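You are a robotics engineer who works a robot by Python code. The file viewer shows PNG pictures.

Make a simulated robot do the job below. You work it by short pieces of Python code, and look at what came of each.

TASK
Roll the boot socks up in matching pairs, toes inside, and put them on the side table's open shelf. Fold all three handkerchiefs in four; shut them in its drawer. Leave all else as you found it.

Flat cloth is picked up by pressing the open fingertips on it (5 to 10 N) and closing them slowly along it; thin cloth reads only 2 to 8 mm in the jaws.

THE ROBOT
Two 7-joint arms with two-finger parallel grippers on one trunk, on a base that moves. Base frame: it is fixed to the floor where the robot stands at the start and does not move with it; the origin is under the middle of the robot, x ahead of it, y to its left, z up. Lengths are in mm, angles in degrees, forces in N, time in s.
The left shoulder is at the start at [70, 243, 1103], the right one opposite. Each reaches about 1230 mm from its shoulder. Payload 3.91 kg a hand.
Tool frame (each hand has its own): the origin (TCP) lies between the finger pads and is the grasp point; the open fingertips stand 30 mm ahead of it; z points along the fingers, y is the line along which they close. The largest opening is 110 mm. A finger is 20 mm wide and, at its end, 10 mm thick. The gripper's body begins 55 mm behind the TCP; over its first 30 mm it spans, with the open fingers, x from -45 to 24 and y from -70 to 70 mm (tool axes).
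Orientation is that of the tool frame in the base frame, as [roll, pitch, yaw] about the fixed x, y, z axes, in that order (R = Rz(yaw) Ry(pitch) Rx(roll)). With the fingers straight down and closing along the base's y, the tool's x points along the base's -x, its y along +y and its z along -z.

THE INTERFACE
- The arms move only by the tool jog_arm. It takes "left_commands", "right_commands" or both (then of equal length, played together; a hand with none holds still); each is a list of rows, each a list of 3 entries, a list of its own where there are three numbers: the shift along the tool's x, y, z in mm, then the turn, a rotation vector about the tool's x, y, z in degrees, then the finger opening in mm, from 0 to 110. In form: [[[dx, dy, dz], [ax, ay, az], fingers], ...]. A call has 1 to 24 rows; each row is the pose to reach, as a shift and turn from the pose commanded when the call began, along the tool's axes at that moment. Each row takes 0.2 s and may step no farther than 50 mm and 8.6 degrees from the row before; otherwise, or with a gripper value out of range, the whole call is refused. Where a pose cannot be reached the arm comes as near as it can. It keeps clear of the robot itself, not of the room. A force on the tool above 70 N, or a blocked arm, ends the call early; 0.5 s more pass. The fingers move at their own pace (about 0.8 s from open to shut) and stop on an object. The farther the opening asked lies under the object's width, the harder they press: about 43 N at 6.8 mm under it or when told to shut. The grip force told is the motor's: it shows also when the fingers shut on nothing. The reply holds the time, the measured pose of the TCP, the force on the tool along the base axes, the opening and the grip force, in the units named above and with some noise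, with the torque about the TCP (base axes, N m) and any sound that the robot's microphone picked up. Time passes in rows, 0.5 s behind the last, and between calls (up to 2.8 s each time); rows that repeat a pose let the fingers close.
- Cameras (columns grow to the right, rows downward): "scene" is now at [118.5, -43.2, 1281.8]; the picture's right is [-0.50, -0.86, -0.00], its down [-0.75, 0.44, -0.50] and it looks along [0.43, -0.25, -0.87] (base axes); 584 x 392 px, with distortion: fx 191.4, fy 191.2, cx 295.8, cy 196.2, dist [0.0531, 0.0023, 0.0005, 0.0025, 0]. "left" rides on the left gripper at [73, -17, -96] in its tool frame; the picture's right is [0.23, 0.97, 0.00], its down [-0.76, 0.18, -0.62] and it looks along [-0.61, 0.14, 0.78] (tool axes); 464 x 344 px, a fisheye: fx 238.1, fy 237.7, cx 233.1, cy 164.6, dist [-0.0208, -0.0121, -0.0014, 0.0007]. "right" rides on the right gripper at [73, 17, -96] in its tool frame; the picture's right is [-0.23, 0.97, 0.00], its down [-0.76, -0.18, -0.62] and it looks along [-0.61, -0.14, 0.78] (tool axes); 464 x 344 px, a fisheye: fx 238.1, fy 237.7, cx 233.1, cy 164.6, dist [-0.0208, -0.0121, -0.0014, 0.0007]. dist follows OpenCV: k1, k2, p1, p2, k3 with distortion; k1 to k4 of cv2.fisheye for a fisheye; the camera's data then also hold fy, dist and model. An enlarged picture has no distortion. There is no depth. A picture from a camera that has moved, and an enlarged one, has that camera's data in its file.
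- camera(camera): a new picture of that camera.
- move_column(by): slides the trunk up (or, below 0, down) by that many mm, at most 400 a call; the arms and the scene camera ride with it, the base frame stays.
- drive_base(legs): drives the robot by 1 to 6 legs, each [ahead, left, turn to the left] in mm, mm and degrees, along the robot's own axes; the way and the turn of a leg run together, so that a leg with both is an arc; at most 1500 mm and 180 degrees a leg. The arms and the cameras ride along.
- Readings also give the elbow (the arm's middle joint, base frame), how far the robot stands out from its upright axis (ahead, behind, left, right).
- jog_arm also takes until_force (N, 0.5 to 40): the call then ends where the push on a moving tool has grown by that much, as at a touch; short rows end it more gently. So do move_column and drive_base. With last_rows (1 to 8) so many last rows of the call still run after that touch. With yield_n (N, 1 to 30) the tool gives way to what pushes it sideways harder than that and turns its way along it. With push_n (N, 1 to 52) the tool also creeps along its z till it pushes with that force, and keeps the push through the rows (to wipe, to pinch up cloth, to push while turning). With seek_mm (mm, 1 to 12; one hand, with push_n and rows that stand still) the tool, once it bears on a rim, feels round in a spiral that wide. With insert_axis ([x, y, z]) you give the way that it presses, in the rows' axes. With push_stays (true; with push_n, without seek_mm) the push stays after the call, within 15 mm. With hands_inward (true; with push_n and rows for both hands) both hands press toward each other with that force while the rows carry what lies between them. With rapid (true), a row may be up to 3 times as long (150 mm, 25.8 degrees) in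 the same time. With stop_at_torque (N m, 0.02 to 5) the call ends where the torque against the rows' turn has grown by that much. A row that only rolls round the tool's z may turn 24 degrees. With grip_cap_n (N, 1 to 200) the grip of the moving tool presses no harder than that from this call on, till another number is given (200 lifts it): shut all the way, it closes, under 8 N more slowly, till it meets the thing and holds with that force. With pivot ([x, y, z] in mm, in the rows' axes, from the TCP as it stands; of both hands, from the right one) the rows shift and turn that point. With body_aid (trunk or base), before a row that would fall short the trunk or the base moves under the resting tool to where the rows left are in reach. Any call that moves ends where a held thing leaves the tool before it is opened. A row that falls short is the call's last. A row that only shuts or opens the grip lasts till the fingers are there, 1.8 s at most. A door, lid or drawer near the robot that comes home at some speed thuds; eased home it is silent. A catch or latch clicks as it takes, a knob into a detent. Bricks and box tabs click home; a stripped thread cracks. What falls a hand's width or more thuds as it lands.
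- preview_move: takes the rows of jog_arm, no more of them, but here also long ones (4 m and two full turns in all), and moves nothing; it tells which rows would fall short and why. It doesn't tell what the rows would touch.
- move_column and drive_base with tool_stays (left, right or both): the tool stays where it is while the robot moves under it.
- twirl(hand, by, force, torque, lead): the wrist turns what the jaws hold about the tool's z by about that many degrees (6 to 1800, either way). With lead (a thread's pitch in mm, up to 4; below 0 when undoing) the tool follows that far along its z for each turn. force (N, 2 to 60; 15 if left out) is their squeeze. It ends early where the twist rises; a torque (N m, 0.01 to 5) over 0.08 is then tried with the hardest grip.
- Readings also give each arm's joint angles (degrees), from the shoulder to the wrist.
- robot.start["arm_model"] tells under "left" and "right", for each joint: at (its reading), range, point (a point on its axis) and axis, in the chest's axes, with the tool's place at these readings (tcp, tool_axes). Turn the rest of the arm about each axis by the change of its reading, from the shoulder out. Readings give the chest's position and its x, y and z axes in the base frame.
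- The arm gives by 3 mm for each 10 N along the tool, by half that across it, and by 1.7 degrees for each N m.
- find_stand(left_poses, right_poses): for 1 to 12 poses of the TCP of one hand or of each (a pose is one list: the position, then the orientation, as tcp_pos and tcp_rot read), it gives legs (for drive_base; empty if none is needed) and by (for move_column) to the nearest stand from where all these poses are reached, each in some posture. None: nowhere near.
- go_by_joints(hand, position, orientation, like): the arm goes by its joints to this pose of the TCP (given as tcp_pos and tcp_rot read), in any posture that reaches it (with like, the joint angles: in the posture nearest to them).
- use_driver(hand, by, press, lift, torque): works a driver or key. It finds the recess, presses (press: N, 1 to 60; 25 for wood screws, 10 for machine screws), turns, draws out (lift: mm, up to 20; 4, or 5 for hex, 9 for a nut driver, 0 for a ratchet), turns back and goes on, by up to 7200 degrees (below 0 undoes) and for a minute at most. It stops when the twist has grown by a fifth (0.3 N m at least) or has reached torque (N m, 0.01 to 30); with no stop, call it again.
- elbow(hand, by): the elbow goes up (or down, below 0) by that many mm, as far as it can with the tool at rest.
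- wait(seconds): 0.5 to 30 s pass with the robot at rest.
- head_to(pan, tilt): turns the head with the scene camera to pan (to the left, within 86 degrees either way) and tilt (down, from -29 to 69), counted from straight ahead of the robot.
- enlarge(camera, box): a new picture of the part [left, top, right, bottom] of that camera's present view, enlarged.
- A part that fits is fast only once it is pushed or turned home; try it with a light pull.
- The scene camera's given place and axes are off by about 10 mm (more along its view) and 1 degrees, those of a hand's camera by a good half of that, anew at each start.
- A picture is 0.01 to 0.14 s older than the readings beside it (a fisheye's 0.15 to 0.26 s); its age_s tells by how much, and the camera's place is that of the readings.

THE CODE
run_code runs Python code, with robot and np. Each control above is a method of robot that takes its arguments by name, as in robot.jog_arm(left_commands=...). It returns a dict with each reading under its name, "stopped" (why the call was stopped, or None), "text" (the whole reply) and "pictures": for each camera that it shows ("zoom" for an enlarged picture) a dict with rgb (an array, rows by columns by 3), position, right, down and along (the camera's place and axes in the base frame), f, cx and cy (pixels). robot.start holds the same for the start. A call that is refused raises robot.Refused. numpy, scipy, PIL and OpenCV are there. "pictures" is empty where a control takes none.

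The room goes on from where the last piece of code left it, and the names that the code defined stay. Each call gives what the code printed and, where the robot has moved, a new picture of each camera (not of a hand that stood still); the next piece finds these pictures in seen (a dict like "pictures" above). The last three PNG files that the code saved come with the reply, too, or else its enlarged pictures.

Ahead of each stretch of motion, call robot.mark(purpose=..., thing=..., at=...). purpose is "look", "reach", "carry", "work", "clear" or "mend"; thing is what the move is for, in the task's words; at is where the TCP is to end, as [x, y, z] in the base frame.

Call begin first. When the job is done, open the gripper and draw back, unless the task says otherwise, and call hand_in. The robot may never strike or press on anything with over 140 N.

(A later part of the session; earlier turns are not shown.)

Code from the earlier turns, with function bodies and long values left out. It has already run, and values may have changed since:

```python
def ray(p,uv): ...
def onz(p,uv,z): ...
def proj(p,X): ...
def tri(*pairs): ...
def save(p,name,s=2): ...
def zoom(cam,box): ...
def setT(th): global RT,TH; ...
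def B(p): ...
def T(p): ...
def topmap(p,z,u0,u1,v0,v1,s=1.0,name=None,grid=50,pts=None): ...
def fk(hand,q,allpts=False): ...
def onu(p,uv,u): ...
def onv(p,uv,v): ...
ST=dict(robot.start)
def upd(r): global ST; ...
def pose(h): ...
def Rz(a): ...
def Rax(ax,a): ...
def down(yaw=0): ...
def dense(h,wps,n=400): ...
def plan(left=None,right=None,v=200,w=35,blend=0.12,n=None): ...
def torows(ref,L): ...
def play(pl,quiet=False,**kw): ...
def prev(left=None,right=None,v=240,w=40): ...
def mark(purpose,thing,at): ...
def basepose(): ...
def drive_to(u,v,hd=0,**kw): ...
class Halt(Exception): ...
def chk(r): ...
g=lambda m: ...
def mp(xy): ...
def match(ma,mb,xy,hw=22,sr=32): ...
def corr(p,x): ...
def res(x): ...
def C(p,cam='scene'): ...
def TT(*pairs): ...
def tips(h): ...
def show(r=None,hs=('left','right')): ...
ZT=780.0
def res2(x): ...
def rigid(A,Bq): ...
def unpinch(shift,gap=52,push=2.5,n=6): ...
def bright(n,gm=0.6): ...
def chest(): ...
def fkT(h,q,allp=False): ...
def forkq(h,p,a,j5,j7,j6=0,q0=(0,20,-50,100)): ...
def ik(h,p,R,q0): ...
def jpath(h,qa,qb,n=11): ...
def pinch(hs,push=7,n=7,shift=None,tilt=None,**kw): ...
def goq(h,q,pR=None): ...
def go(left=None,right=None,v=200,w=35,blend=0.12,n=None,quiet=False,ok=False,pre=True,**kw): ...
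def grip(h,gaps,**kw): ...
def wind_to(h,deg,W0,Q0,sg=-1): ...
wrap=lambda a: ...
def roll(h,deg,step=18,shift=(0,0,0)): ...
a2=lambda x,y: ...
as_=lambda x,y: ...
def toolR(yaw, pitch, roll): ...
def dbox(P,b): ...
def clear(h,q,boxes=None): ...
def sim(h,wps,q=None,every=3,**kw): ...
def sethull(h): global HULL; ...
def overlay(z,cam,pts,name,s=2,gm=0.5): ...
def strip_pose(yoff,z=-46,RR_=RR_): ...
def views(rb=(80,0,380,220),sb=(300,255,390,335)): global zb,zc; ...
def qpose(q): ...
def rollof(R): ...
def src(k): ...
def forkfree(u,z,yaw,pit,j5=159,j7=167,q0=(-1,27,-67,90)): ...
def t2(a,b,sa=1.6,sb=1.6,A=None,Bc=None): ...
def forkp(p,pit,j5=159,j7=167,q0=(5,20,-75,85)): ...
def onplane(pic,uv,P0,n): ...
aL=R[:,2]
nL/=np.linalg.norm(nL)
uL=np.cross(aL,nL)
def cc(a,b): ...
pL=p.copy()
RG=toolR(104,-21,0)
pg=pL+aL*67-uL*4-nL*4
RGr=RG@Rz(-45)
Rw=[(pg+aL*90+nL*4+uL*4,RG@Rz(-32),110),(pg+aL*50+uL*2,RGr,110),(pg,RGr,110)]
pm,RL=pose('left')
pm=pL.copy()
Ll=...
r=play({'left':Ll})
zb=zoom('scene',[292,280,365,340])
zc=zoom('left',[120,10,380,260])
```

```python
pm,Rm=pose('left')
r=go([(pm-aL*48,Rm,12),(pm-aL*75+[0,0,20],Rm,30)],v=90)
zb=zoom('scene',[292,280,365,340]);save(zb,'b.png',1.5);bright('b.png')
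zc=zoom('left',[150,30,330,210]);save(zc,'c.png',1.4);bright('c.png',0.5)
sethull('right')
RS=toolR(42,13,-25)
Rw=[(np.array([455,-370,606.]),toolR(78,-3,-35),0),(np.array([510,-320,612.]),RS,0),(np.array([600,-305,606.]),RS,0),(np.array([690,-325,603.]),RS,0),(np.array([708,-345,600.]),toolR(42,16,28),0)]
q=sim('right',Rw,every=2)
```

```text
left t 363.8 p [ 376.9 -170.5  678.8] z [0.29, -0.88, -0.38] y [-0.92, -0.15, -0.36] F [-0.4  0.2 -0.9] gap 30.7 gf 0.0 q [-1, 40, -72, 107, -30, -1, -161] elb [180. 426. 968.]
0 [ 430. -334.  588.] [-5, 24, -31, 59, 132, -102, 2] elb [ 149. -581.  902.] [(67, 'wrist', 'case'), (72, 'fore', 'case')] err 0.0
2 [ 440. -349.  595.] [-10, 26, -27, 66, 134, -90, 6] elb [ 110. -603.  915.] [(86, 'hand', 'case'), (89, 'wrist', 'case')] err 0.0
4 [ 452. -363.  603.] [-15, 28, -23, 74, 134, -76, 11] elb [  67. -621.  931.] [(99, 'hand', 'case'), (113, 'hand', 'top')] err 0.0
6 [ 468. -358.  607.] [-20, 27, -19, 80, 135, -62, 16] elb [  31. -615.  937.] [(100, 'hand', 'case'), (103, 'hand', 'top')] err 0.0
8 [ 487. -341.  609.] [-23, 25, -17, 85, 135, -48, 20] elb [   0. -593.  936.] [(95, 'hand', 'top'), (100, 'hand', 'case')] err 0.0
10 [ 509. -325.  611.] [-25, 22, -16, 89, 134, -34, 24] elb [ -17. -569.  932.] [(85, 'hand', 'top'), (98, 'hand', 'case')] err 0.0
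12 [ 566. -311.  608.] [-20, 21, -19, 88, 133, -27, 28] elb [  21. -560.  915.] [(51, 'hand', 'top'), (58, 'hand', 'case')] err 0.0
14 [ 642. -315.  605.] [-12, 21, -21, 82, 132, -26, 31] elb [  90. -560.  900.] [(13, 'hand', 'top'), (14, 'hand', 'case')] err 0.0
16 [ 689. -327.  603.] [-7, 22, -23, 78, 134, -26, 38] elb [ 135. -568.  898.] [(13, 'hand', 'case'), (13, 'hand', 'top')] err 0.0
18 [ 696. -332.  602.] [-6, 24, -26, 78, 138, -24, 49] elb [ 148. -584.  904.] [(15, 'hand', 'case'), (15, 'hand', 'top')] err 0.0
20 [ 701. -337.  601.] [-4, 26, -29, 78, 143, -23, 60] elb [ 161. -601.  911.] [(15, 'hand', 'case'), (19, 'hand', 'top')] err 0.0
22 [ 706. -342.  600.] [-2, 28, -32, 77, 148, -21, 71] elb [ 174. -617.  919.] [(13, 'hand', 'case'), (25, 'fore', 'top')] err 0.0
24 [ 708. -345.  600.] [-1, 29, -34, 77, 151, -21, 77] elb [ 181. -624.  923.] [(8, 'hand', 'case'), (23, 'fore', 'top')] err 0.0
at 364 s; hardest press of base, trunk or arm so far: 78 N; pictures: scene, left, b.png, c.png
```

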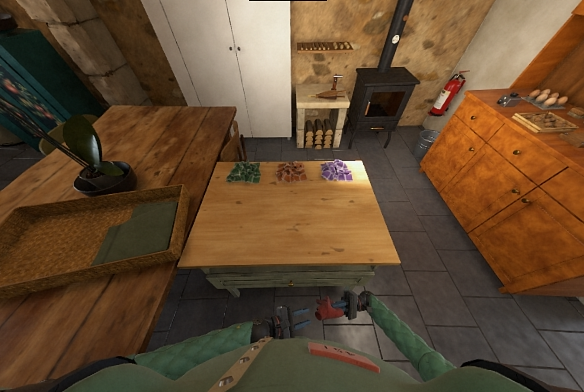

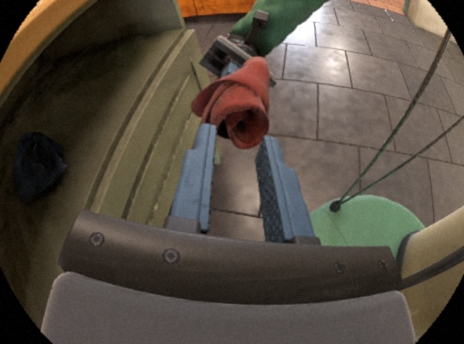

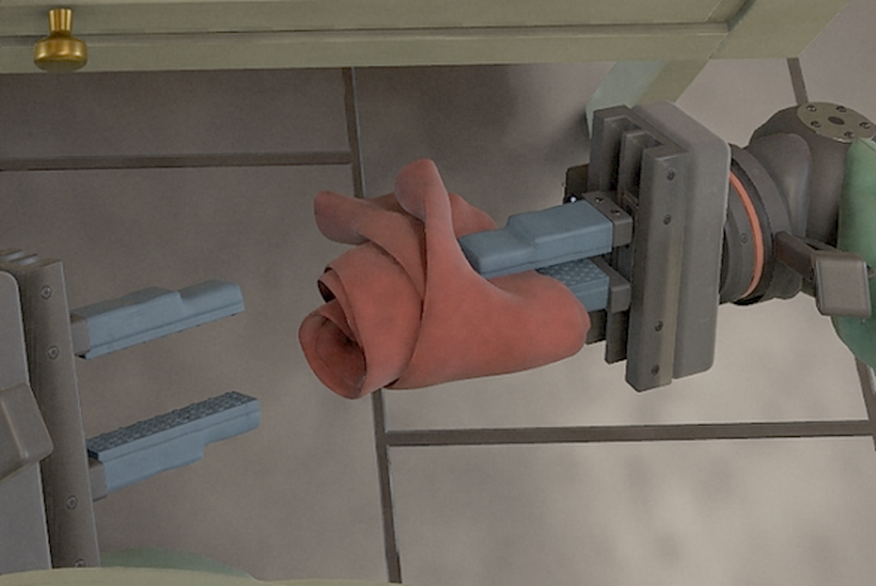

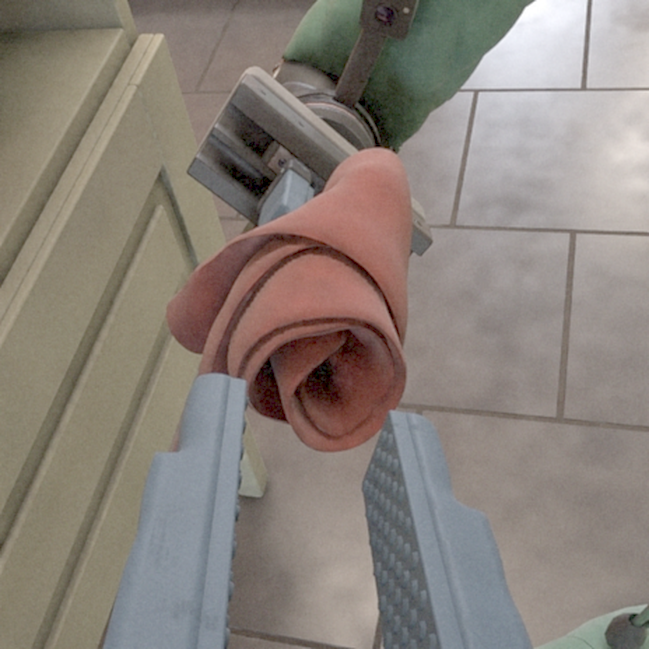

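```python
pm,Rm=pose('left')
RS=toolR(42,8,-36)
Rw=[(np.array([452,-368,610.]),toolR(78,-6,-42),0),(np.array([510,-320,622.]),RS,0),(np.array([600,-305,620.]),RS,0),(np.array([688,-318,616.]),RS,0)]
Lw=[(np.array([378,-110,780.]),Rm,40),(np.array([392,-70,860.]),Rm,50),(np.array([400,-60,890.]),Rm,50),(np.array([405,-55,900.]),Rm,50)]
sethull('right');q=sim('right',Rw,every=3);sethull('left');sim('left',Lw,every=3)
mark('carry','red boot socks',[712,-355,600])
r=go(Lw,Rw,v=140,w=38)
zc=zoom('right',[100,20,380,240]);save(zc,'c.png',1.4);bright('c.png',0.4)
```

```text
0 [ 430. -334.  588.] [-5, 24, -31, 59, 132, -102, 1] elb [ 149. -580.  902.] [(67, 'wrist', 'case'), (72, 'fore', 'case')] err 0.0
3 [ 444. -357.  602.] [-13, 27, -24, 70, 134, -85, 4] elb [  85. -608.  921.] [(101, 'hand', 'case'), (104, 'wrist', 'case')] err 0.0
6 [ 468. -355.  613.] [-21, 25, -17, 80, 135, -65, 7] elb [  24. -600.  931.] [(103, 'hand', 'top'), (107, 'hand', 'case')] err 0.0
9 [ 498. -330.  619.] [-25, 20, -13, 87, 135, -44, 11] elb [ -23. -555.  928.] [(84, 'hand', 'top'), (107, 'hand', 'case')] err 0.0
12 [ 576. -310.  620.] [-20, 18, -15, 87, 133, -33, 15] elb [  19. -532.  906.] [(56, 'hand', 'top'), (58, 'hand', 'case')] err 0.0
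15 [ 679. -317.  616.] [-10, 18, -17, 79, 132, -33, 19] elb [ 112. -531.  888.] [(8, 'hand', 'case'), (12, 'hand', 'top')] err 0.0
16 [ 688. -318.  616.] [-9, 18, -17, 78, 132, -33, 19] elb [ 120. -531.  887.] [(8, 'hand', 'case'), (13, 'hand', 'top')] err 0.0
0 [ 377. -166.  686.] [0, 41, -73, 108, -30, -2, -160] elb [186. 434. 969.] [(71, 'fore', 'dining'), (125, 'hand', 'top')] err 0.0
3 [ 379. -116.  772.] [4, 51, -76, 120, -27, -6, -159] elb [ 207.  501. 1030.] [(115, 'fore', 'dining'), (117, 'hand', 'top')] err 0.0
6 [395. -67. 870.] [11, 61, -79, 132, -22, -9, -158] elb [ 236.  560. 1110.] [(152, 'hand', 'top'), (175, 'fore', 'basket')] err 0.0
8 [405. -55. 900.] [14, 63, -80, 135, -19, -10, -157] elb [ 248.  574. 1136.] [(170, 'hand', 'top'), (180, 'fore', 'basket')] err 0.0
left t 368.5 p [404.3 -54.8 899.3] z [0.29, -0.88, -0.38] y [-0.92, -0.15, -0.36] F [-0.2 -0.1 -1.2] gap 50.5 gf 0.0 q [16, 64, -84, 135, -30, -11, -147] elb [ 256.  572. 1145.]
right t 368.5 p [ 688.9 -318.   616.9] z [0.73, 0.67, -0.14] y [0.6, -0.54, 0.58] F [ 0.1 -0.9  0.2] gap 10.4 gf 39.5 q [-9, 18, -17, 79, 132, -33, 19] elb [ 118. -535.  886.]
at 369 s; hardest press of base, trunk or arm so far: 78 N; pictures: scene, right, left, c.png
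```

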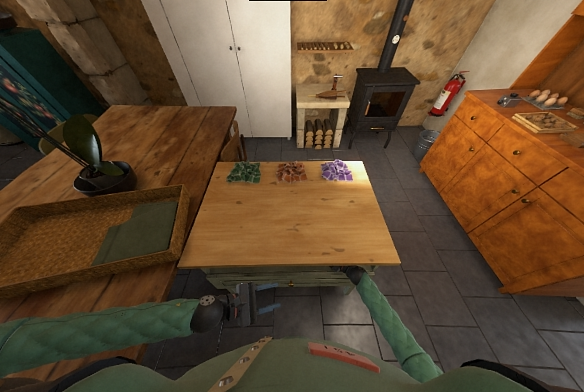

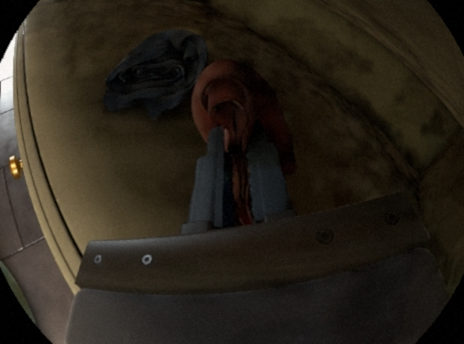

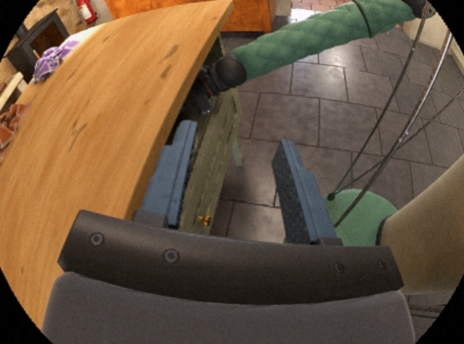

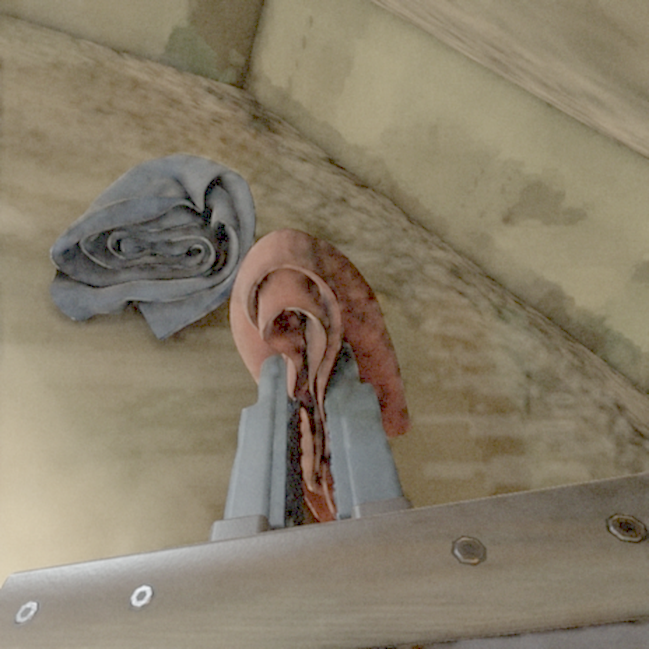

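```python
RS2=toolR(42,16,26);p=np.array([714,-355,599.])
Rw=[(np.array([700,-335,607.]),toolR(42,12,-6),0),(p,RS2,0)]
sethull('right');q=sim('right',Rw,every=2)
r=go(right=Rw,v=50,w=36)
zc=zoom('right',[100,20,380,240]);save(zc,'c.png',1.4);bright('c.png',0.4)
```

```text
0 [ 690. -319.  616.] [-9, 18, -17, 78, 133, -33, 20] elb [ 122. -532.  888.] [(10, 'hand', 'case'), (12, 'hand', 'top')] err 0.0
2 [ 694. -326.  612.] [-7, 20, -20, 78, 136, -30, 32] elb [ 132. -552.  894.] [(9, 'hand', 'top'), (18, 'hand', 'case')] err 0.0
4 [ 699. -334.  608.] [-6, 23, -24, 77, 140, -27, 45] elb [ 146. -575.  902.] [(12, 'hand', 'top'), (18, 'hand', 'case')] err 0.0
6 [ 705. -342.  604.] [-4, 26, -28, 77, 144, -25, 57] elb [ 161. -596.  910.] [(17, 'hand', 'case'), (18, 'hand', 'top')] err 0.0
8 [ 711. -351.  601.] [-2, 28, -32, 76, 149, -23, 69] elb [ 178. -616.  920.] [(13, 'hand', 'case'), (24, 'fore', 'top')] err 0.0
10 [ 714. -355.  599.] [-1, 30, -34, 76, 151, -22, 75] elb [ 187. -626.  925.] [(8, 'hand', 'case'), (20, 'fore', 'top')] err 0.0
right t 371.8 p [ 713.1 -355.6  598.7] z [0.72, 0.64, -0.28] y [0.51, -0.75, -0.42] F [ 0.2 -0.4  1.1] gap 9.9 gf 38.2 q [-4, 26, -27, 77, 137, -24, 84] elb [ 164. -605.  910.]
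at 372 s; hardest press of base, trunk or arm so far: 78 N; pictures: scene, right, c.png
```

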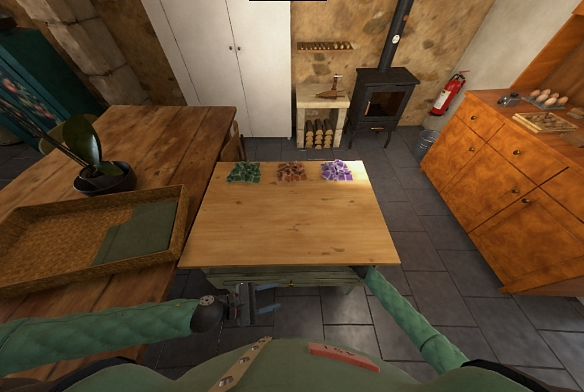

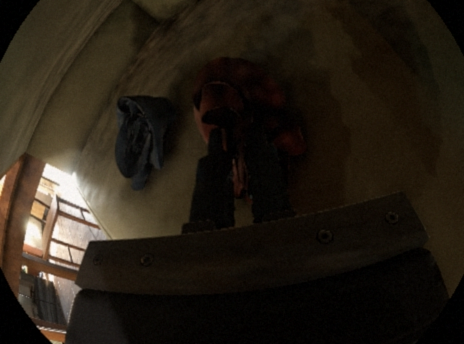

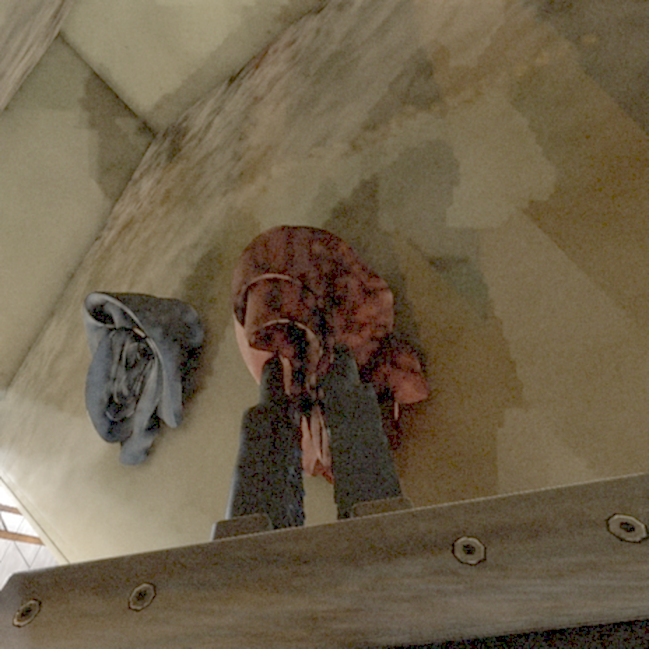

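```python
def avg(cam,box,n=4):
    zs=[zoom(cam,box) for _ in range(n)];z=dict(zs[0]);z['rgb']=np.mean([q['rgb'].astype(float) for q in zs],0);return z
def stretch(z,name,s=1.6,gm=0.6,pc=99):
    a=np.array(z['rgb'],float);a=np.clip(a/np.percentile(a,pc),0,1)**gm*255;save(a.astype('uint8'),name,s)
zc=avg('right',[180,40,330,200]);stretch(zc,'c.png',1.7)
zd=avg('left',[180,40,260,120]);stretch(zd,'b.png',1.5)
```

```text
at 372 s; hardest press of base, trunk or arm so far: 78 N; pictures: c.png, b.png
```

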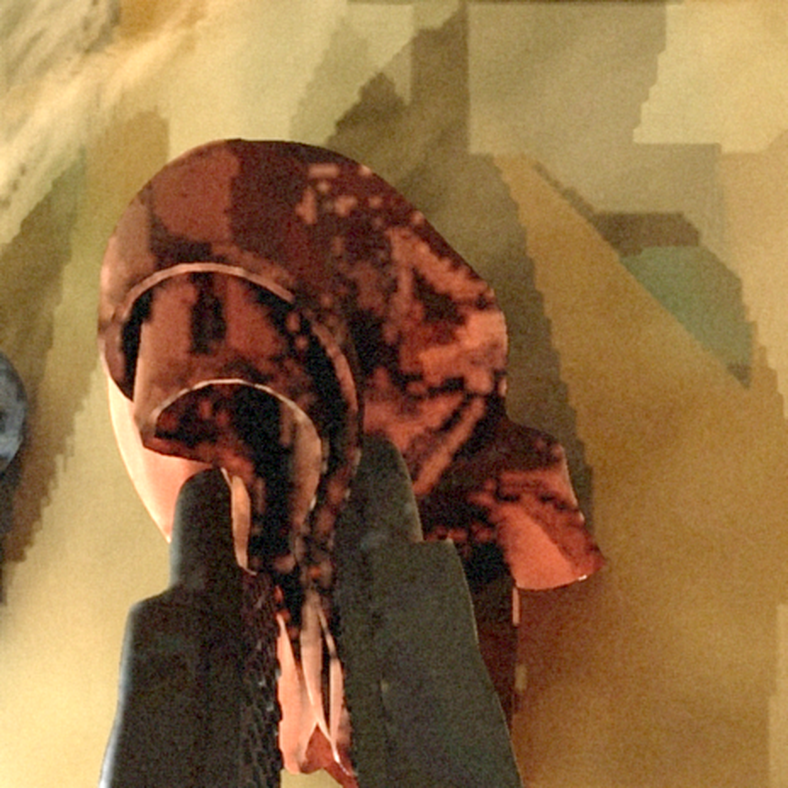

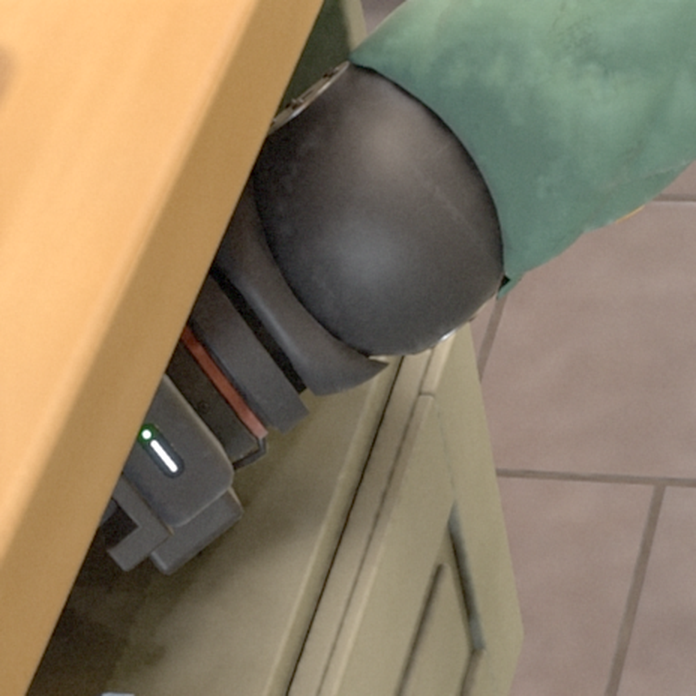

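```python
rt=np.array([0.669,-0.743,0]);p=np.array([713,-355,599.])
Rw=[(p-rt*10+[0,0,20],toolR(42,9,36),0),(p-rt*24+[0,0,21],toolR(42,9,50),0),(p-rt*14+[0,0,8],toolR(42,13,52),0),(p+rt*3+[0,0,3],toolR(42,15,48),0)]
sethull('right');q=sim('right',Rw,every=2,v=50)
Hc=np.array([[x,y,z] for x in(-24,24) for y in(-52,52) for z in(-55,-85)]+[[-46,y,z] for y in(-20,20) for z in(-55,-90)]+[[x,y,30] for x in(-10,10) for y in(-37,37)])
print([round((w[0]+Hc@w[1].T)[:,2].min()-554) for w in Rw])
mark('carry','red boot socks',Rw[-1][0])
r=go(right=Rw,v=50,w=36)
zc=avg('right',[170,40,340,210]);stretch(zc,'c.png',1.7)
```

```text
0 [ 712. -355.  601.] [-4, 26, -27, 76, 138, -25, 84] elb [ 165. -598.  910.] [(8, 'hand', 'case'), (25, 'fore', 'top')] err 0.0
2 [ 707. -349.  614.] [-5, 24, -24, 77, 142, -29, 87] elb [ 154. -587.  906.] [(10, 'hand', 'case'), (30, 'hand', 'top')] err 0.0
4 [ 700. -341.  618.] [-6, 25, -26, 78, 146, -28, 94] elb [ 150. -589.  907.] [(6, 'hand', 'case'), (34, 'fore', 'top')] err 0.0
6 [ 704. -345.  610.] [-4, 27, -29, 77, 147, -25, 100] elb [ 162. -603.  913.] [(-2, 'hand', 'case'), (30, 'fore', 'top')] err 0.0
8 [ 713. -356.  603.] [-2, 28, -30, 76, 146, -24, 100] elb [ 175. -613.  918.] [(-5, 'hand', 'case'), (23, 'fore', 'top')] err 0.0
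9 [ 715. -357.  602.] [-2, 28, -30, 76, 146, -24, 100] elb [ 177. -614.  918.] [(-5, 'hand', 'case'), (22, 'fore', 'top')] err 0.0
[24, 20, 11, 7]
right t 374.1 p [ 714.6 -356.9  601.7] z [0.72, 0.65, -0.26] y [0.31, -0.62, -0.72] F [-0.1 -0.7  0.5] gap 9.7 gf 37.0 q [-4, 26, -26, 77, 137, -25, 106] elb [ 162. -601.  908.]
at 374 s; hardest press of base, trunk or arm so far: 78 N; pictures: scene, right, c.png
```

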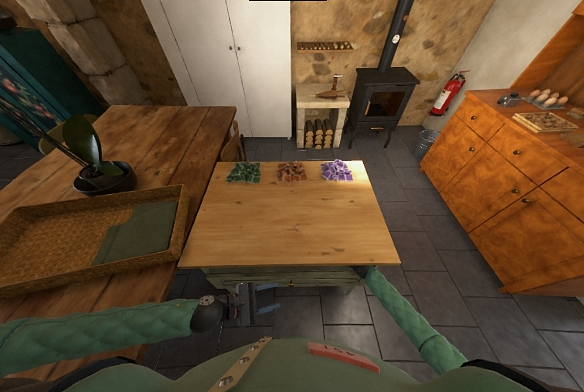

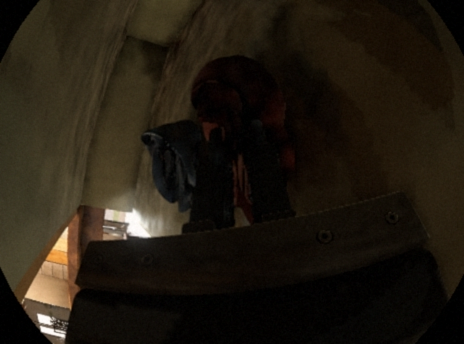

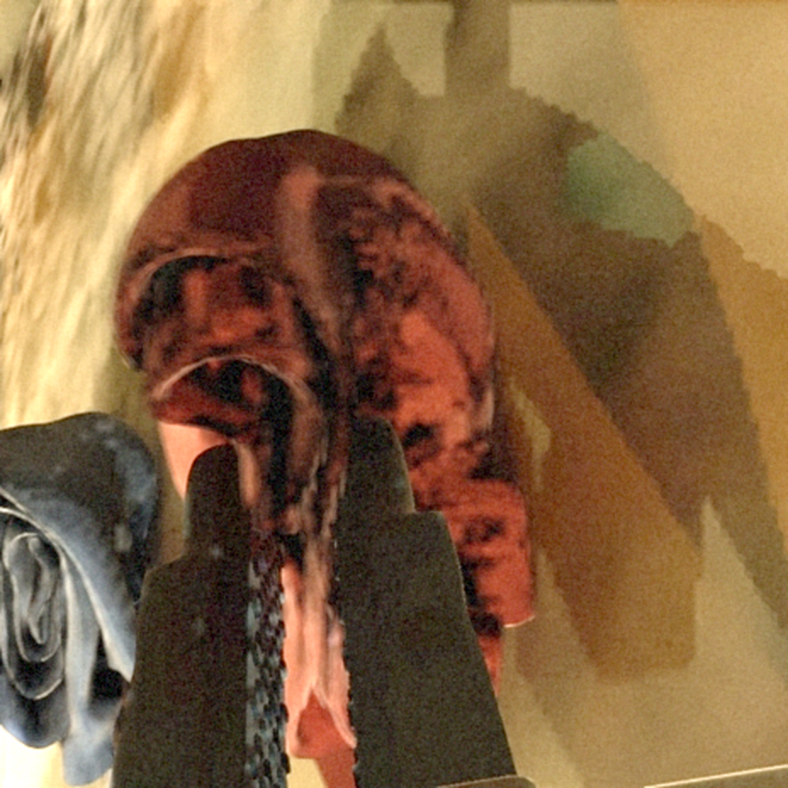

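```python
p,R=pose('right');ax=R[:,2]
mark('clear','red boot socks',p-ax*110)
L=[(p,toolR(42,15,a),g_) for a,g_ in ((48,25),(46,40),(41,54),(35,58),(29,58))]+[(p-ax*d+[0,0,-0.15*d],toolR(42,14,a),58) for d,a in ((6,24),(18,22),(34,22),(52,22),(68,22),(80,22),(85,22))]
r=play({'right':L});chk(r)
zc=avg('right',[130,0,350,190]);stretch(zc,'c.png',1.7,pc=97)
```

```text
right t 377.0 p [ 653.3 -412.7  611.1] z [0.72, 0.64, -0.24] y [0.55, -0.75, -0.36] F [ 0.  -0.5  0.5] gap 58.0 gf 0.0 q [-13, 25, -16, 82, 130, -32, 83] elb [  88. -602.  914.]
at 377 s; hardest press of base, trunk or arm so far: 78 N; pictures: scene, right, c.png
```

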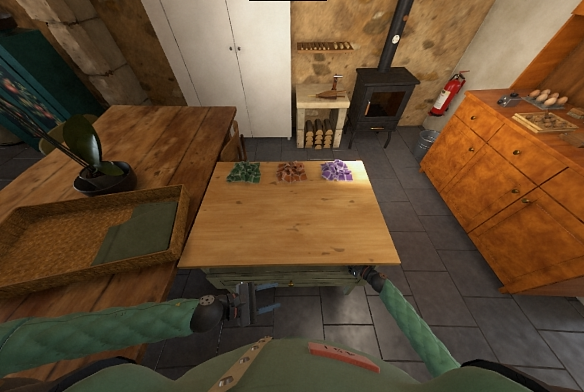

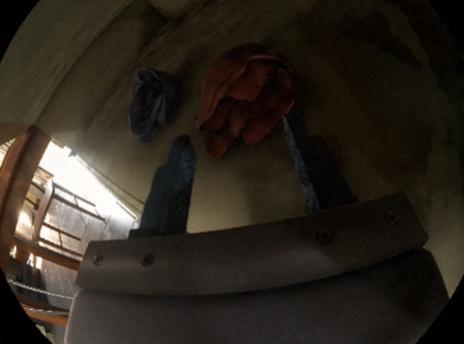

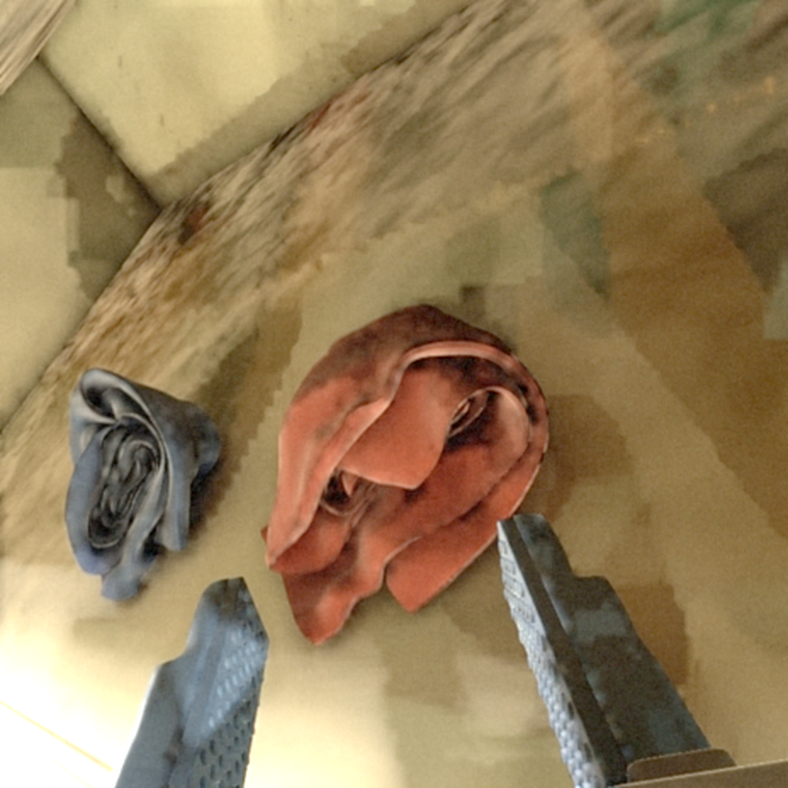

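```python
HK={}
for nm,box in(('green',[222,157,266,187]),('orange',[270,156,314,186]),('purple',[315,155,359,185])):
    z=avg('scene',box,3);HK[nm]=z;stretch(z,nm+'.png',1.7,gm=0.7,pc=99.5)
print([l for l in ST['text'].split('\n') if 'stands' in l or 'trunk' in l])
```

```text
['trunk travel left (down, up): [-848.0, 92.0]', 'stands out: [610.0, 270.0, 790.0, 550.0]', 'hardest press of base, trunk or arm so far: 78 N']
at 377 s; hardest press of base, trunk or arm so far: 78 N; pictures: green.png, orange.png, purple.png
```

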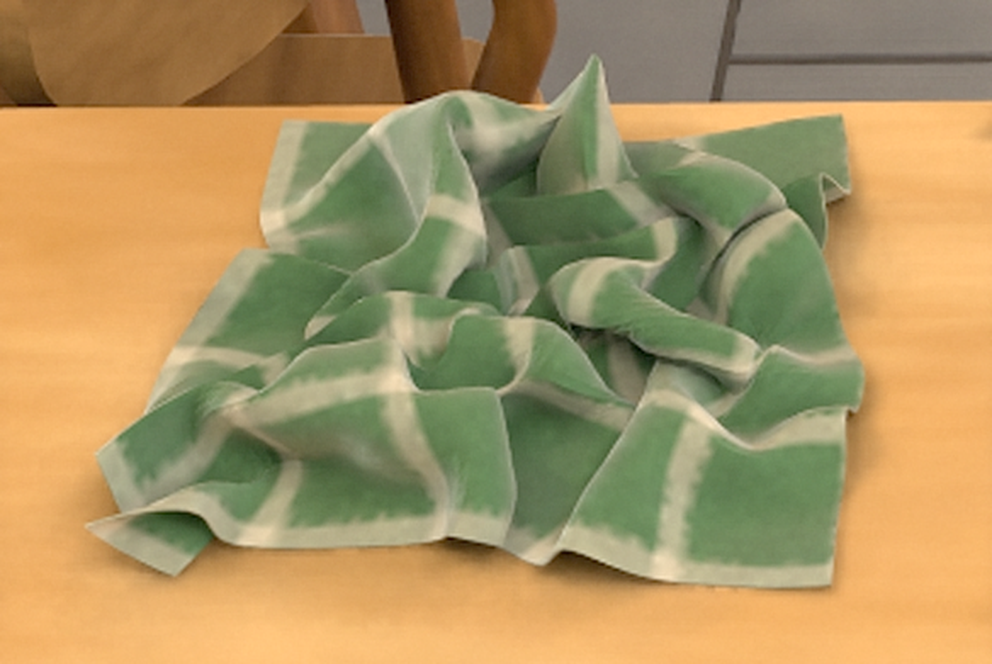

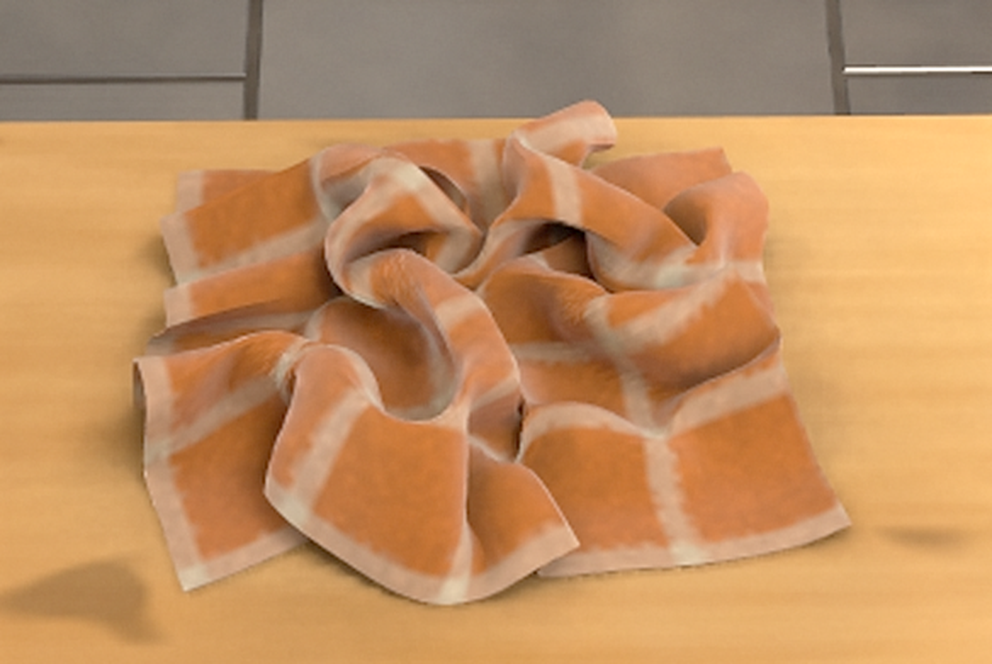

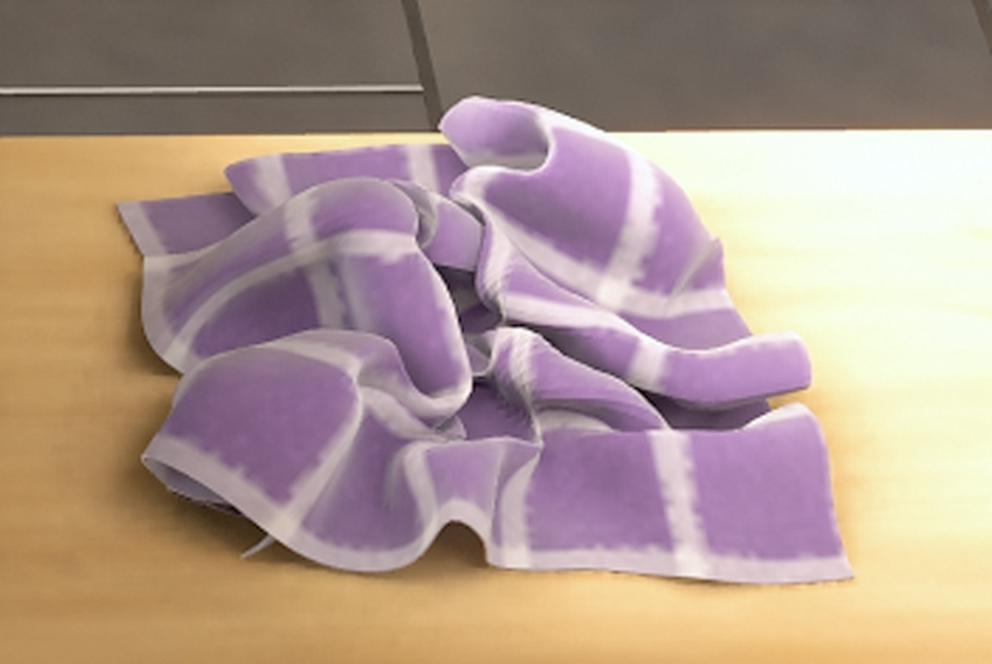

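```python
def tp(z,cam,uv,s,h=ZT+1): return T(onz(C(z,cam),(np.array(uv,float)+.5)/s-.5,h))
for nm,pts in(('orange',[(185,591),(145,470),(300,543),(851,525),(790,392),(685,563),(540,577),(178,172),(724,149)]),
              ('green',[(832,586),(846,410),(680,581),(176,575),(86,525),(283,121),(842,116)]),
              ('purple',[(854,578),(820,420),(690,577),(490,568),(243,556),(118,205),(720,240)])):
    print(nm,[tp(HK[nm],'scene',q,1.7)[:2].round().tolist() for q in pts])
z=avg('scene',[215,150,375,200],2);z['rgb']=z['rgb'].astype('uint8')
topmap(C(z),ZT+1,980,1260,-560,320,1.4,'a.png',grid=50)
```

```text
orange [[1040.0, -41.0], [1086.0, -28.0], [1058.0, -72.0], [1065.0, -222.0], [1117.0, -207.0], [1050.0, -176.0], [1045.0, -137.0], [1211.0, -30.0], [1222.0, -192.0]]
green [[1034.0, 69.0], [1101.0, 73.0], [1035.0, 110.0], [1038.0, 245.0], [1057.0, 273.0], [1224.0, 253.0], [1226.0, 88.0]]
purple [[1053.0, -492.0], [1115.0, -495.0], [1053.0, -447.0], [1057.0, -393.0], [1061.0, -327.0], [1206.0, -305.0], [1191.0, -480.0]]
at 377 s; hardest press of base, trunk or arm so far: 78 N; pictures: a.png
```

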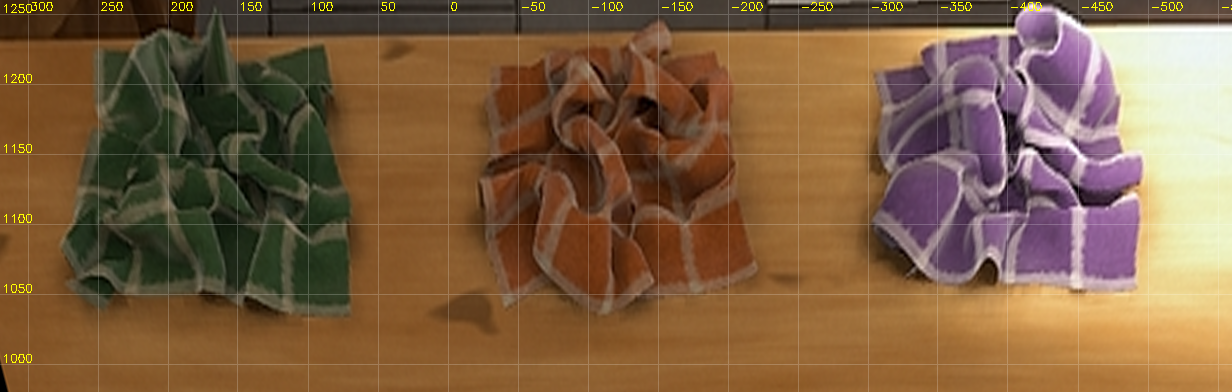

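```python
sethull('left')
ql=np.array(ST['left_joint angles'],float)
qL1=ik('left',np.array([760,-10,960.]),down(-73),[35,30,-50,105,45,-100,-25]);print(qL1.round())
for t in np.linspace(0,1,9):
    q=ql*(1-t)+qL1*t;c,pts=clear('left',q);P,R=fkT('left',q);print('   ',round(t,2),P.round(),(P+30*R[:,2]).round(),pts[3].round(),c)
sethull('right')
Rw=[(np.array([540,-420,618.]),toolR(45,12,12),45),(np.array([440,-390,690.]),toolR(52,12,0),40),(np.array([430,-360,850.]),toolR(62,14,0),35),(np.array([480,-330,960.]),toolR(72,22,-10),30)]
qx=sim('right',Rw)
qR1=ik('right',np.array([760,-260,960.]),down(107),[40,30,-60,105,50,-95,-40]);print(qR1.round())
for t in np.linspace(0,1,9):
    q=qx*(1-t)+qR1*t;c,pts=clear('right',q);P,R=fkT('right',q);print('   ',round(t,2),P.round(),(P+30*R[:,2]).round(),pts[3].round(),c)
```

```text
[  34.   32.  -48.  111.   48. -107.  -18.]
    0.0 [402. -52. 901.] [411. -78. 889.] [ 256.  577. 1142.] [(172, 'hand', 'top'), (180, 'fore', 'basket')]
    0.12 [492. -49. 885.] [507. -72. 871.] [ 279.  557. 1116.] [(117, 'hand', 'top'), (151, 'fore', 'basket')]
    0.25 [572. -40. 876.] [590. -58. 860.] [ 303.  535. 1093.] [(89, 'hand', 'top'), (129, 'fore', 'basket')]
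    0.38 [638. -27. 872.] [657. -40. 853.] [ 328.  511. 1074.] [(85, 'hand', 'top'), (116, 'fore', 'basket')]
    0.5 [688. -15. 874.] [707. -23. 852.] [ 354.  486. 1057.] [(89, 'hand', 'top'), (109, 'fore', 'basket')]
    0.62 [724.  -7. 883.] [740. -11. 858.] [ 380.  459. 1044.] [(107, 'fore', 'basket'), (108, 'hand', 'top')]
    0.75 [746.  -4. 899.] [757.  -5. 872.] [ 407.  430. 1034.] [(117, 'fore', 'basket'), (118, 'upper', 'basket')]
    0.88 [757.  -5. 925.] [763.  -6. 895.] [ 433.  400. 1027.] [(102, 'upper', 'basket'), (132, 'fore', 'basket')]
    1.0 [760. -10. 960.] [760. -10. 930.] [ 459.  370. 1024.] [(93, 'upper', 'basket'), (152, 'fore', 'basket')]
0 [ 644. -413.  612.] [-13, 25, -15, 81, 131, -32, 82] elb [  83. -598.  917.] [(16, 'hand', 'top'), (19, 'hand', 'sideR')] err 0.0
3 [ 544. -416.  624.] [-24, 25, -10, 88, 130, -38, 70] elb [  -2. -598.  939.] [(23, 'hand', 'top'), (62, 'hand', 'case')] err 0.0
6 [ 457. -394.  685.] [-34, 28, -8, 101, 126, -39, 62] elb [ -77. -623.  988.] [(77, 'hand', 'top'), (145, 'hand', 'sideR')] err 0.0
9 [ 434. -372.  788.] [-39, 38, -10, 116, 122, -33, 70] elb [ -82. -700. 1048.] [(89, 'hand', 'top'), (166, 'wrist', 'top')] err 0.0
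12 [ 450. -348.  895.] [-35, 53, -15, 129, 112, -26, 86] elb [  -1. -800. 1112.] [(125, 'hand', 'top'), (189, 'wrist', 'top')] err 0.0
15 [ 480. -330.  960.] [-24, 61, -21, 135, 97, -26, 104] elb [  83. -844. 1145.] [(175, 'hand', 'top'), (226, 'wrist', 'top')] err 0.0
[  43.   36.  -59.  110.   55. -100.  -47.]
    0.0 [ 480. -330.  960.] [ 489. -304.  949.] [  83. -844. 1145.] [(175, 'hand', 'top'), (226, 'wrist', 'top')]
    0.12 [ 500. -315.  941.] [ 505. -288.  927.] [ 113. -827. 1110.] [(153, 'hand', 'top'), (204, 'wrist', 'top')]
    0.25 [ 524. -300.  923.] [ 526. -274.  907.] [ 152. -809. 1080.] [(123, 'hand', 'top'), (191, 'wrist', 'top')]
    0.38 [ 552. -286.  909.] [ 552. -263.  890.] [ 198. -790. 1056.] [(104, 'hand', 'top'), (191, 'wrist', 'top')]
    0.5 [ 586. -275.  900.] [ 584. -255.  878.] [ 251. -769. 1041.] [(109, 'hand', 'top'), (202, 'wrist', 'top')]
    0.62 [ 624. -267.  898.] [ 621. -250.  874.] [ 308. -747. 1036.] [(122, 'hand', 'top'), (209, 'fore', 'top')]
    0.75 [ 667. -262.  907.] [ 664. -250.  879.] [ 367. -723. 1041.] [(151, 'hand', 'top'), (215, 'fore', 'top')]
    0.88 [ 713. -260.  927.] [ 711. -254.  897.] [ 427. -699. 1057.] [(190, 'hand', 'top'), (229, 'fore', 'top')]
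    1.0 [ 760. -260.  960.] [ 760. -260.  930.] [ 485. -673. 1084.] [(235, 'hand', 'top'), (258, 'upper', 'top')]
at 377 s; hardest press of base, trunk or arm so far: 78 N; pictures: none, as the robot has not moved
```

```python
mark('clear','red boot socks',Rw[-1][0])
r=go(right=Rw,left=None,v=210,w=40)
mark('reach','orange handkerchief',[1067,-47,812])
r=goq('left',qL1)
qx=np.array(ST['right_joint angles'],float);sethull('right')
print([ (fkT('right',qx*(1-t)+qR1*t)[0][2].round(),clear('right',qx*(1-t)+qR1*t)[0][0][0]) for t in np.linspace(0,1,7)])
r=goq('right',qR1)
r=drive_to(208,-139,0);chk(r);show(r)
```

```text
right t 381.3 p [ 479.7 -330.5  959.4] z [0.28, 0.88, -0.37] y [0.96, -0.24, 0.16] F [ 0.1 -0.5  0.3] gap 30.0 gf 0.0 q [-21, 64, -26, 135, 97, -22, 105] elb [ 104. -862. 1160.]
left t 385.7 p [760.2 -11.5 960.5] z [-0.0, 0.0, -1.0] y [0.96, 0.29, -0.0] F [-0.1  0.3  0. ] gap 50.5 gf 0.0 q [34, 33, -48, 112, 48, -107, -18] elb [ 456.  372. 1029.]
[(np.float64(963.0), 179), (np.float64(936.0), 147), (np.float64(913.0), 106), (np.float64(899.0), 109), (np.float64(898.0), 129), (np.float64(917.0), 175), (np.float64(959.0), 233)]
right t 390.5 p [ 762.3 -262.2  958.6] z [-0.0, 0.0, -1.0] y [-0.96, -0.3, 0.0] F [ 0.1 -0.7  0.2] gap 30.0 gf 0.0 q [43, 36, -60, 111, 55, -100, -46] elb [ 484. -679. 1083.]
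base (array([ 205.9, -141.3]), np.float64(0.10000000000000142))
left t 392.7 p [868.1  -0.3 959.4] z [-0.0, 0.0, -1.0] y [0.95, 0.31, -0.0] F [-0.   0.3  0.2] gap 50.5 gf 0.0 q [34, 33, -48, 112, 48, -108, -18] elb [ 556.  378. 1029.]
right t 392.7 p [ 873.9 -252.2  957.8] z [-0.0, 0.0, -1.0] y [-0.95, -0.31, 0.0] F [ 0.3 -0.4  0.6] gap 30.0 gf 0.1 q [43, 36, -60, 111, 55, -100, -47] elb [ 601. -672. 1083.]
at 393 s; hardest press of base, trunk or arm so far: 78 N; pictures: scene, right, left
```

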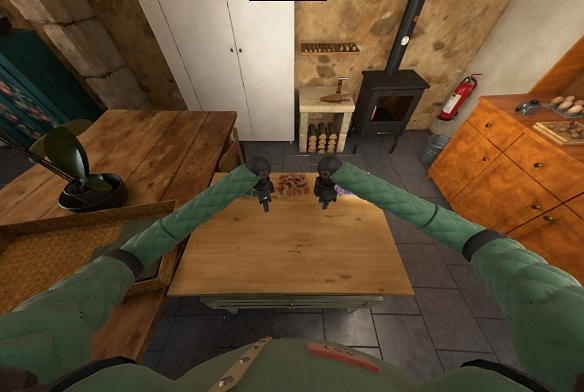

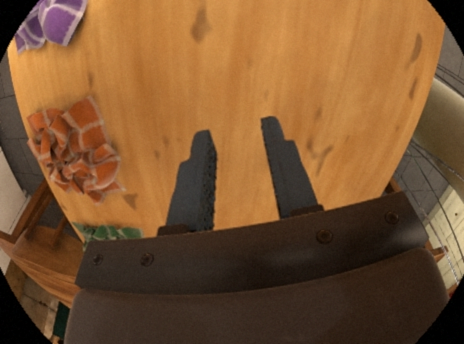

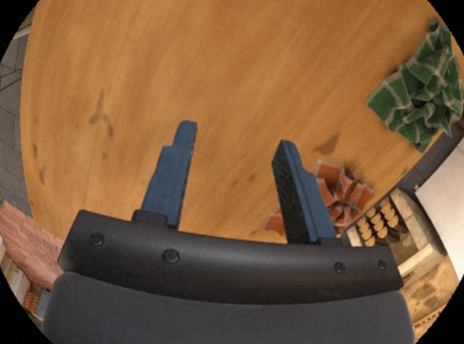

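```python
s_=np.array([np.cos(np.radians(16.5)),np.sin(np.radians(16.5))]);w_=np.array([-s_[1],s_[0]])
cL=np.array([1040,-41.]);cR=np.array([1065,-222.])
gl=cL-13*w_+25*s_;gr=cR+13*w_+25*s_
mark('reach','orange handkerchief',np.r_[gl,812])
r=go([(np.r_[gl-[40,0],890],down(-73.5),32),(np.r_[gl,848],down(-73.5),30)],[(np.r_[gr-[40,0],890],down(106.5),30),(np.r_[gr,848],down(106.5),30)],v=180)
def fing(g,s,gap,z=781):
    w=np.array([-s[1],s[0]]);return [np.r_[g+a*s+b*w,z] for a in(-gap/2-10,-gap/2,gap/2,gap/2+10) for b in(-10,10)]
def look(h,c,half=70,z=ZT+1,name=None,s=4,pts=None,n=2,grid=10):
    P=C(robot.camera(camera=h)['pictures'][h],h)
    uv=proj(P,B(np.array([[c[0]+a,c[1]+b,z] for a in(-half,0,half) for b in(-half,0,half)],float)))
    W,H=(584,392) if h=='scene' else (464,344)
    box=[max(0,uv[:,0].min()),max(0,uv[:,1].min()),min(W,uv[:,0].max()),min(H,uv[:,1].max())]
    zz=avg(h,[int(x) for x in box],n);a=zz['rgb'];zz['rgb']=(np.clip(a/np.percentile(a,99.5),0,1)**0.75*255).astype('uint8')
    topmap(C(zz,h),z,c[0]-half,c[0]+half,c[1]-half,c[1]+half,s,name,grid,pts);return zz
print(B(np.array([[1,2,3.],[4,5,6.]])).shape)
zl=look('left',gl,60,name='a.png',s=5,pts=fing(gl,s_,30));zr=look('right',gr,60,name='b.png',s=5,pts=fing(gr,s_,30))
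```

```text
left t 395.7 p [1067.2  -47.2  848.7] z [0.0, 0.0, -1.0] y [0.96, 0.28, 0.0] F [-0.1  0.3  0. ] gap 30.7 gf 0.0 q [47, 20, -57, 75, 47, -91, -32] elb [ 664.  264. 1063.]
right t 395.7 p [1084.2 -202.5  848.5] z [-0.0, 0.0, -1.0] y [-0.96, -0.29, -0.0] F [ 0.3 -0.4  0.7] gap 30.0 gf 0.1 q [50, 19, -62, 71, 51, -88, -63] elb [ 691. -525. 1086.]
Traceback (most recent call last):
  File "code158", line 15, in <module>
    print(B(np.array([[1,2,3.],[4,5,6.]])).shape)
          ~^^^^^^^^^^^^^^^^^^^^^^^^^^^^^^^
  File "code4", line 7, in B
    def B(p): return RT@np.array(p,float)      # table axes -> base
                     ~~^~~~~~~~~~~~~~~~~~
ValueError: matmul: Input operand 1 has a mismatch in its core dimension 0, with gufunc signature (n?,k),(k,m?)->(n?,m?) (size 2 is different from 3)
at 396 s; hardest press of base, trunk or arm so far: 78 N; pictures: scene, right, left
```

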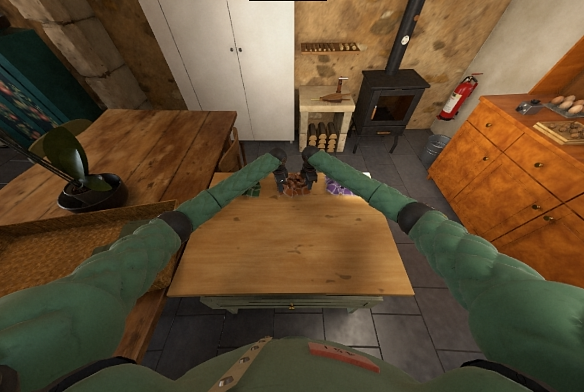

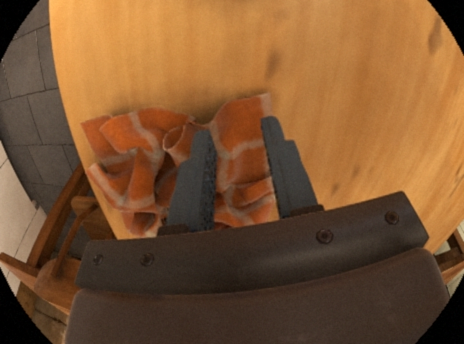

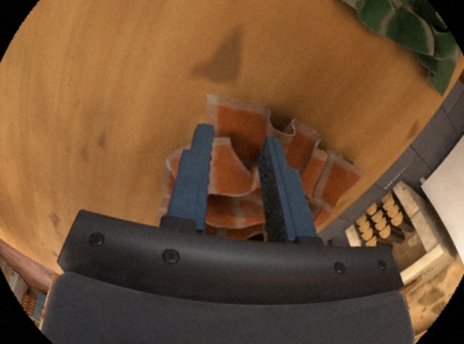

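```python
def look(h,c,half=70,z=ZT+1,name=None,s=4,pts=None,n=2,grid=10):
    P=C(robot.camera(camera=h)['pictures'][h],h)
    uv=proj(P,np.array([[c[0]+a,c[1]+b,z] for a in(-half,0,half) for b in(-half,0,half)],float)@RT.T)
    W,H=(584,392) if h=='scene' else (464,344)
    box=[max(0,uv[:,0].min()),max(0,uv[:,1].min()),min(W,uv[:,0].max()),min(H,uv[:,1].max())]
    zz=avg(h,[int(x) for x in box],n);a=zz['rgb'];zz['rgb']=(np.clip(a/np.percentile(a,99.5),0,1)**0.75*255).astype('uint8')
    topmap(C(zz,h),z,c[0]-half,c[0]+half,c[1]-half,c[1]+half,s,name,grid,pts);return zz
zl=look('left',gl,60,name='a.png',s=5,pts=fing(gl,s_,30));zr=look('right',gr,60,name='b.png',s=5,pts=fing(gr,s_,30))
```

```text
at 396 s; hardest press of base, trunk or arm so far: 78 N; pictures: a.png, b.png
```

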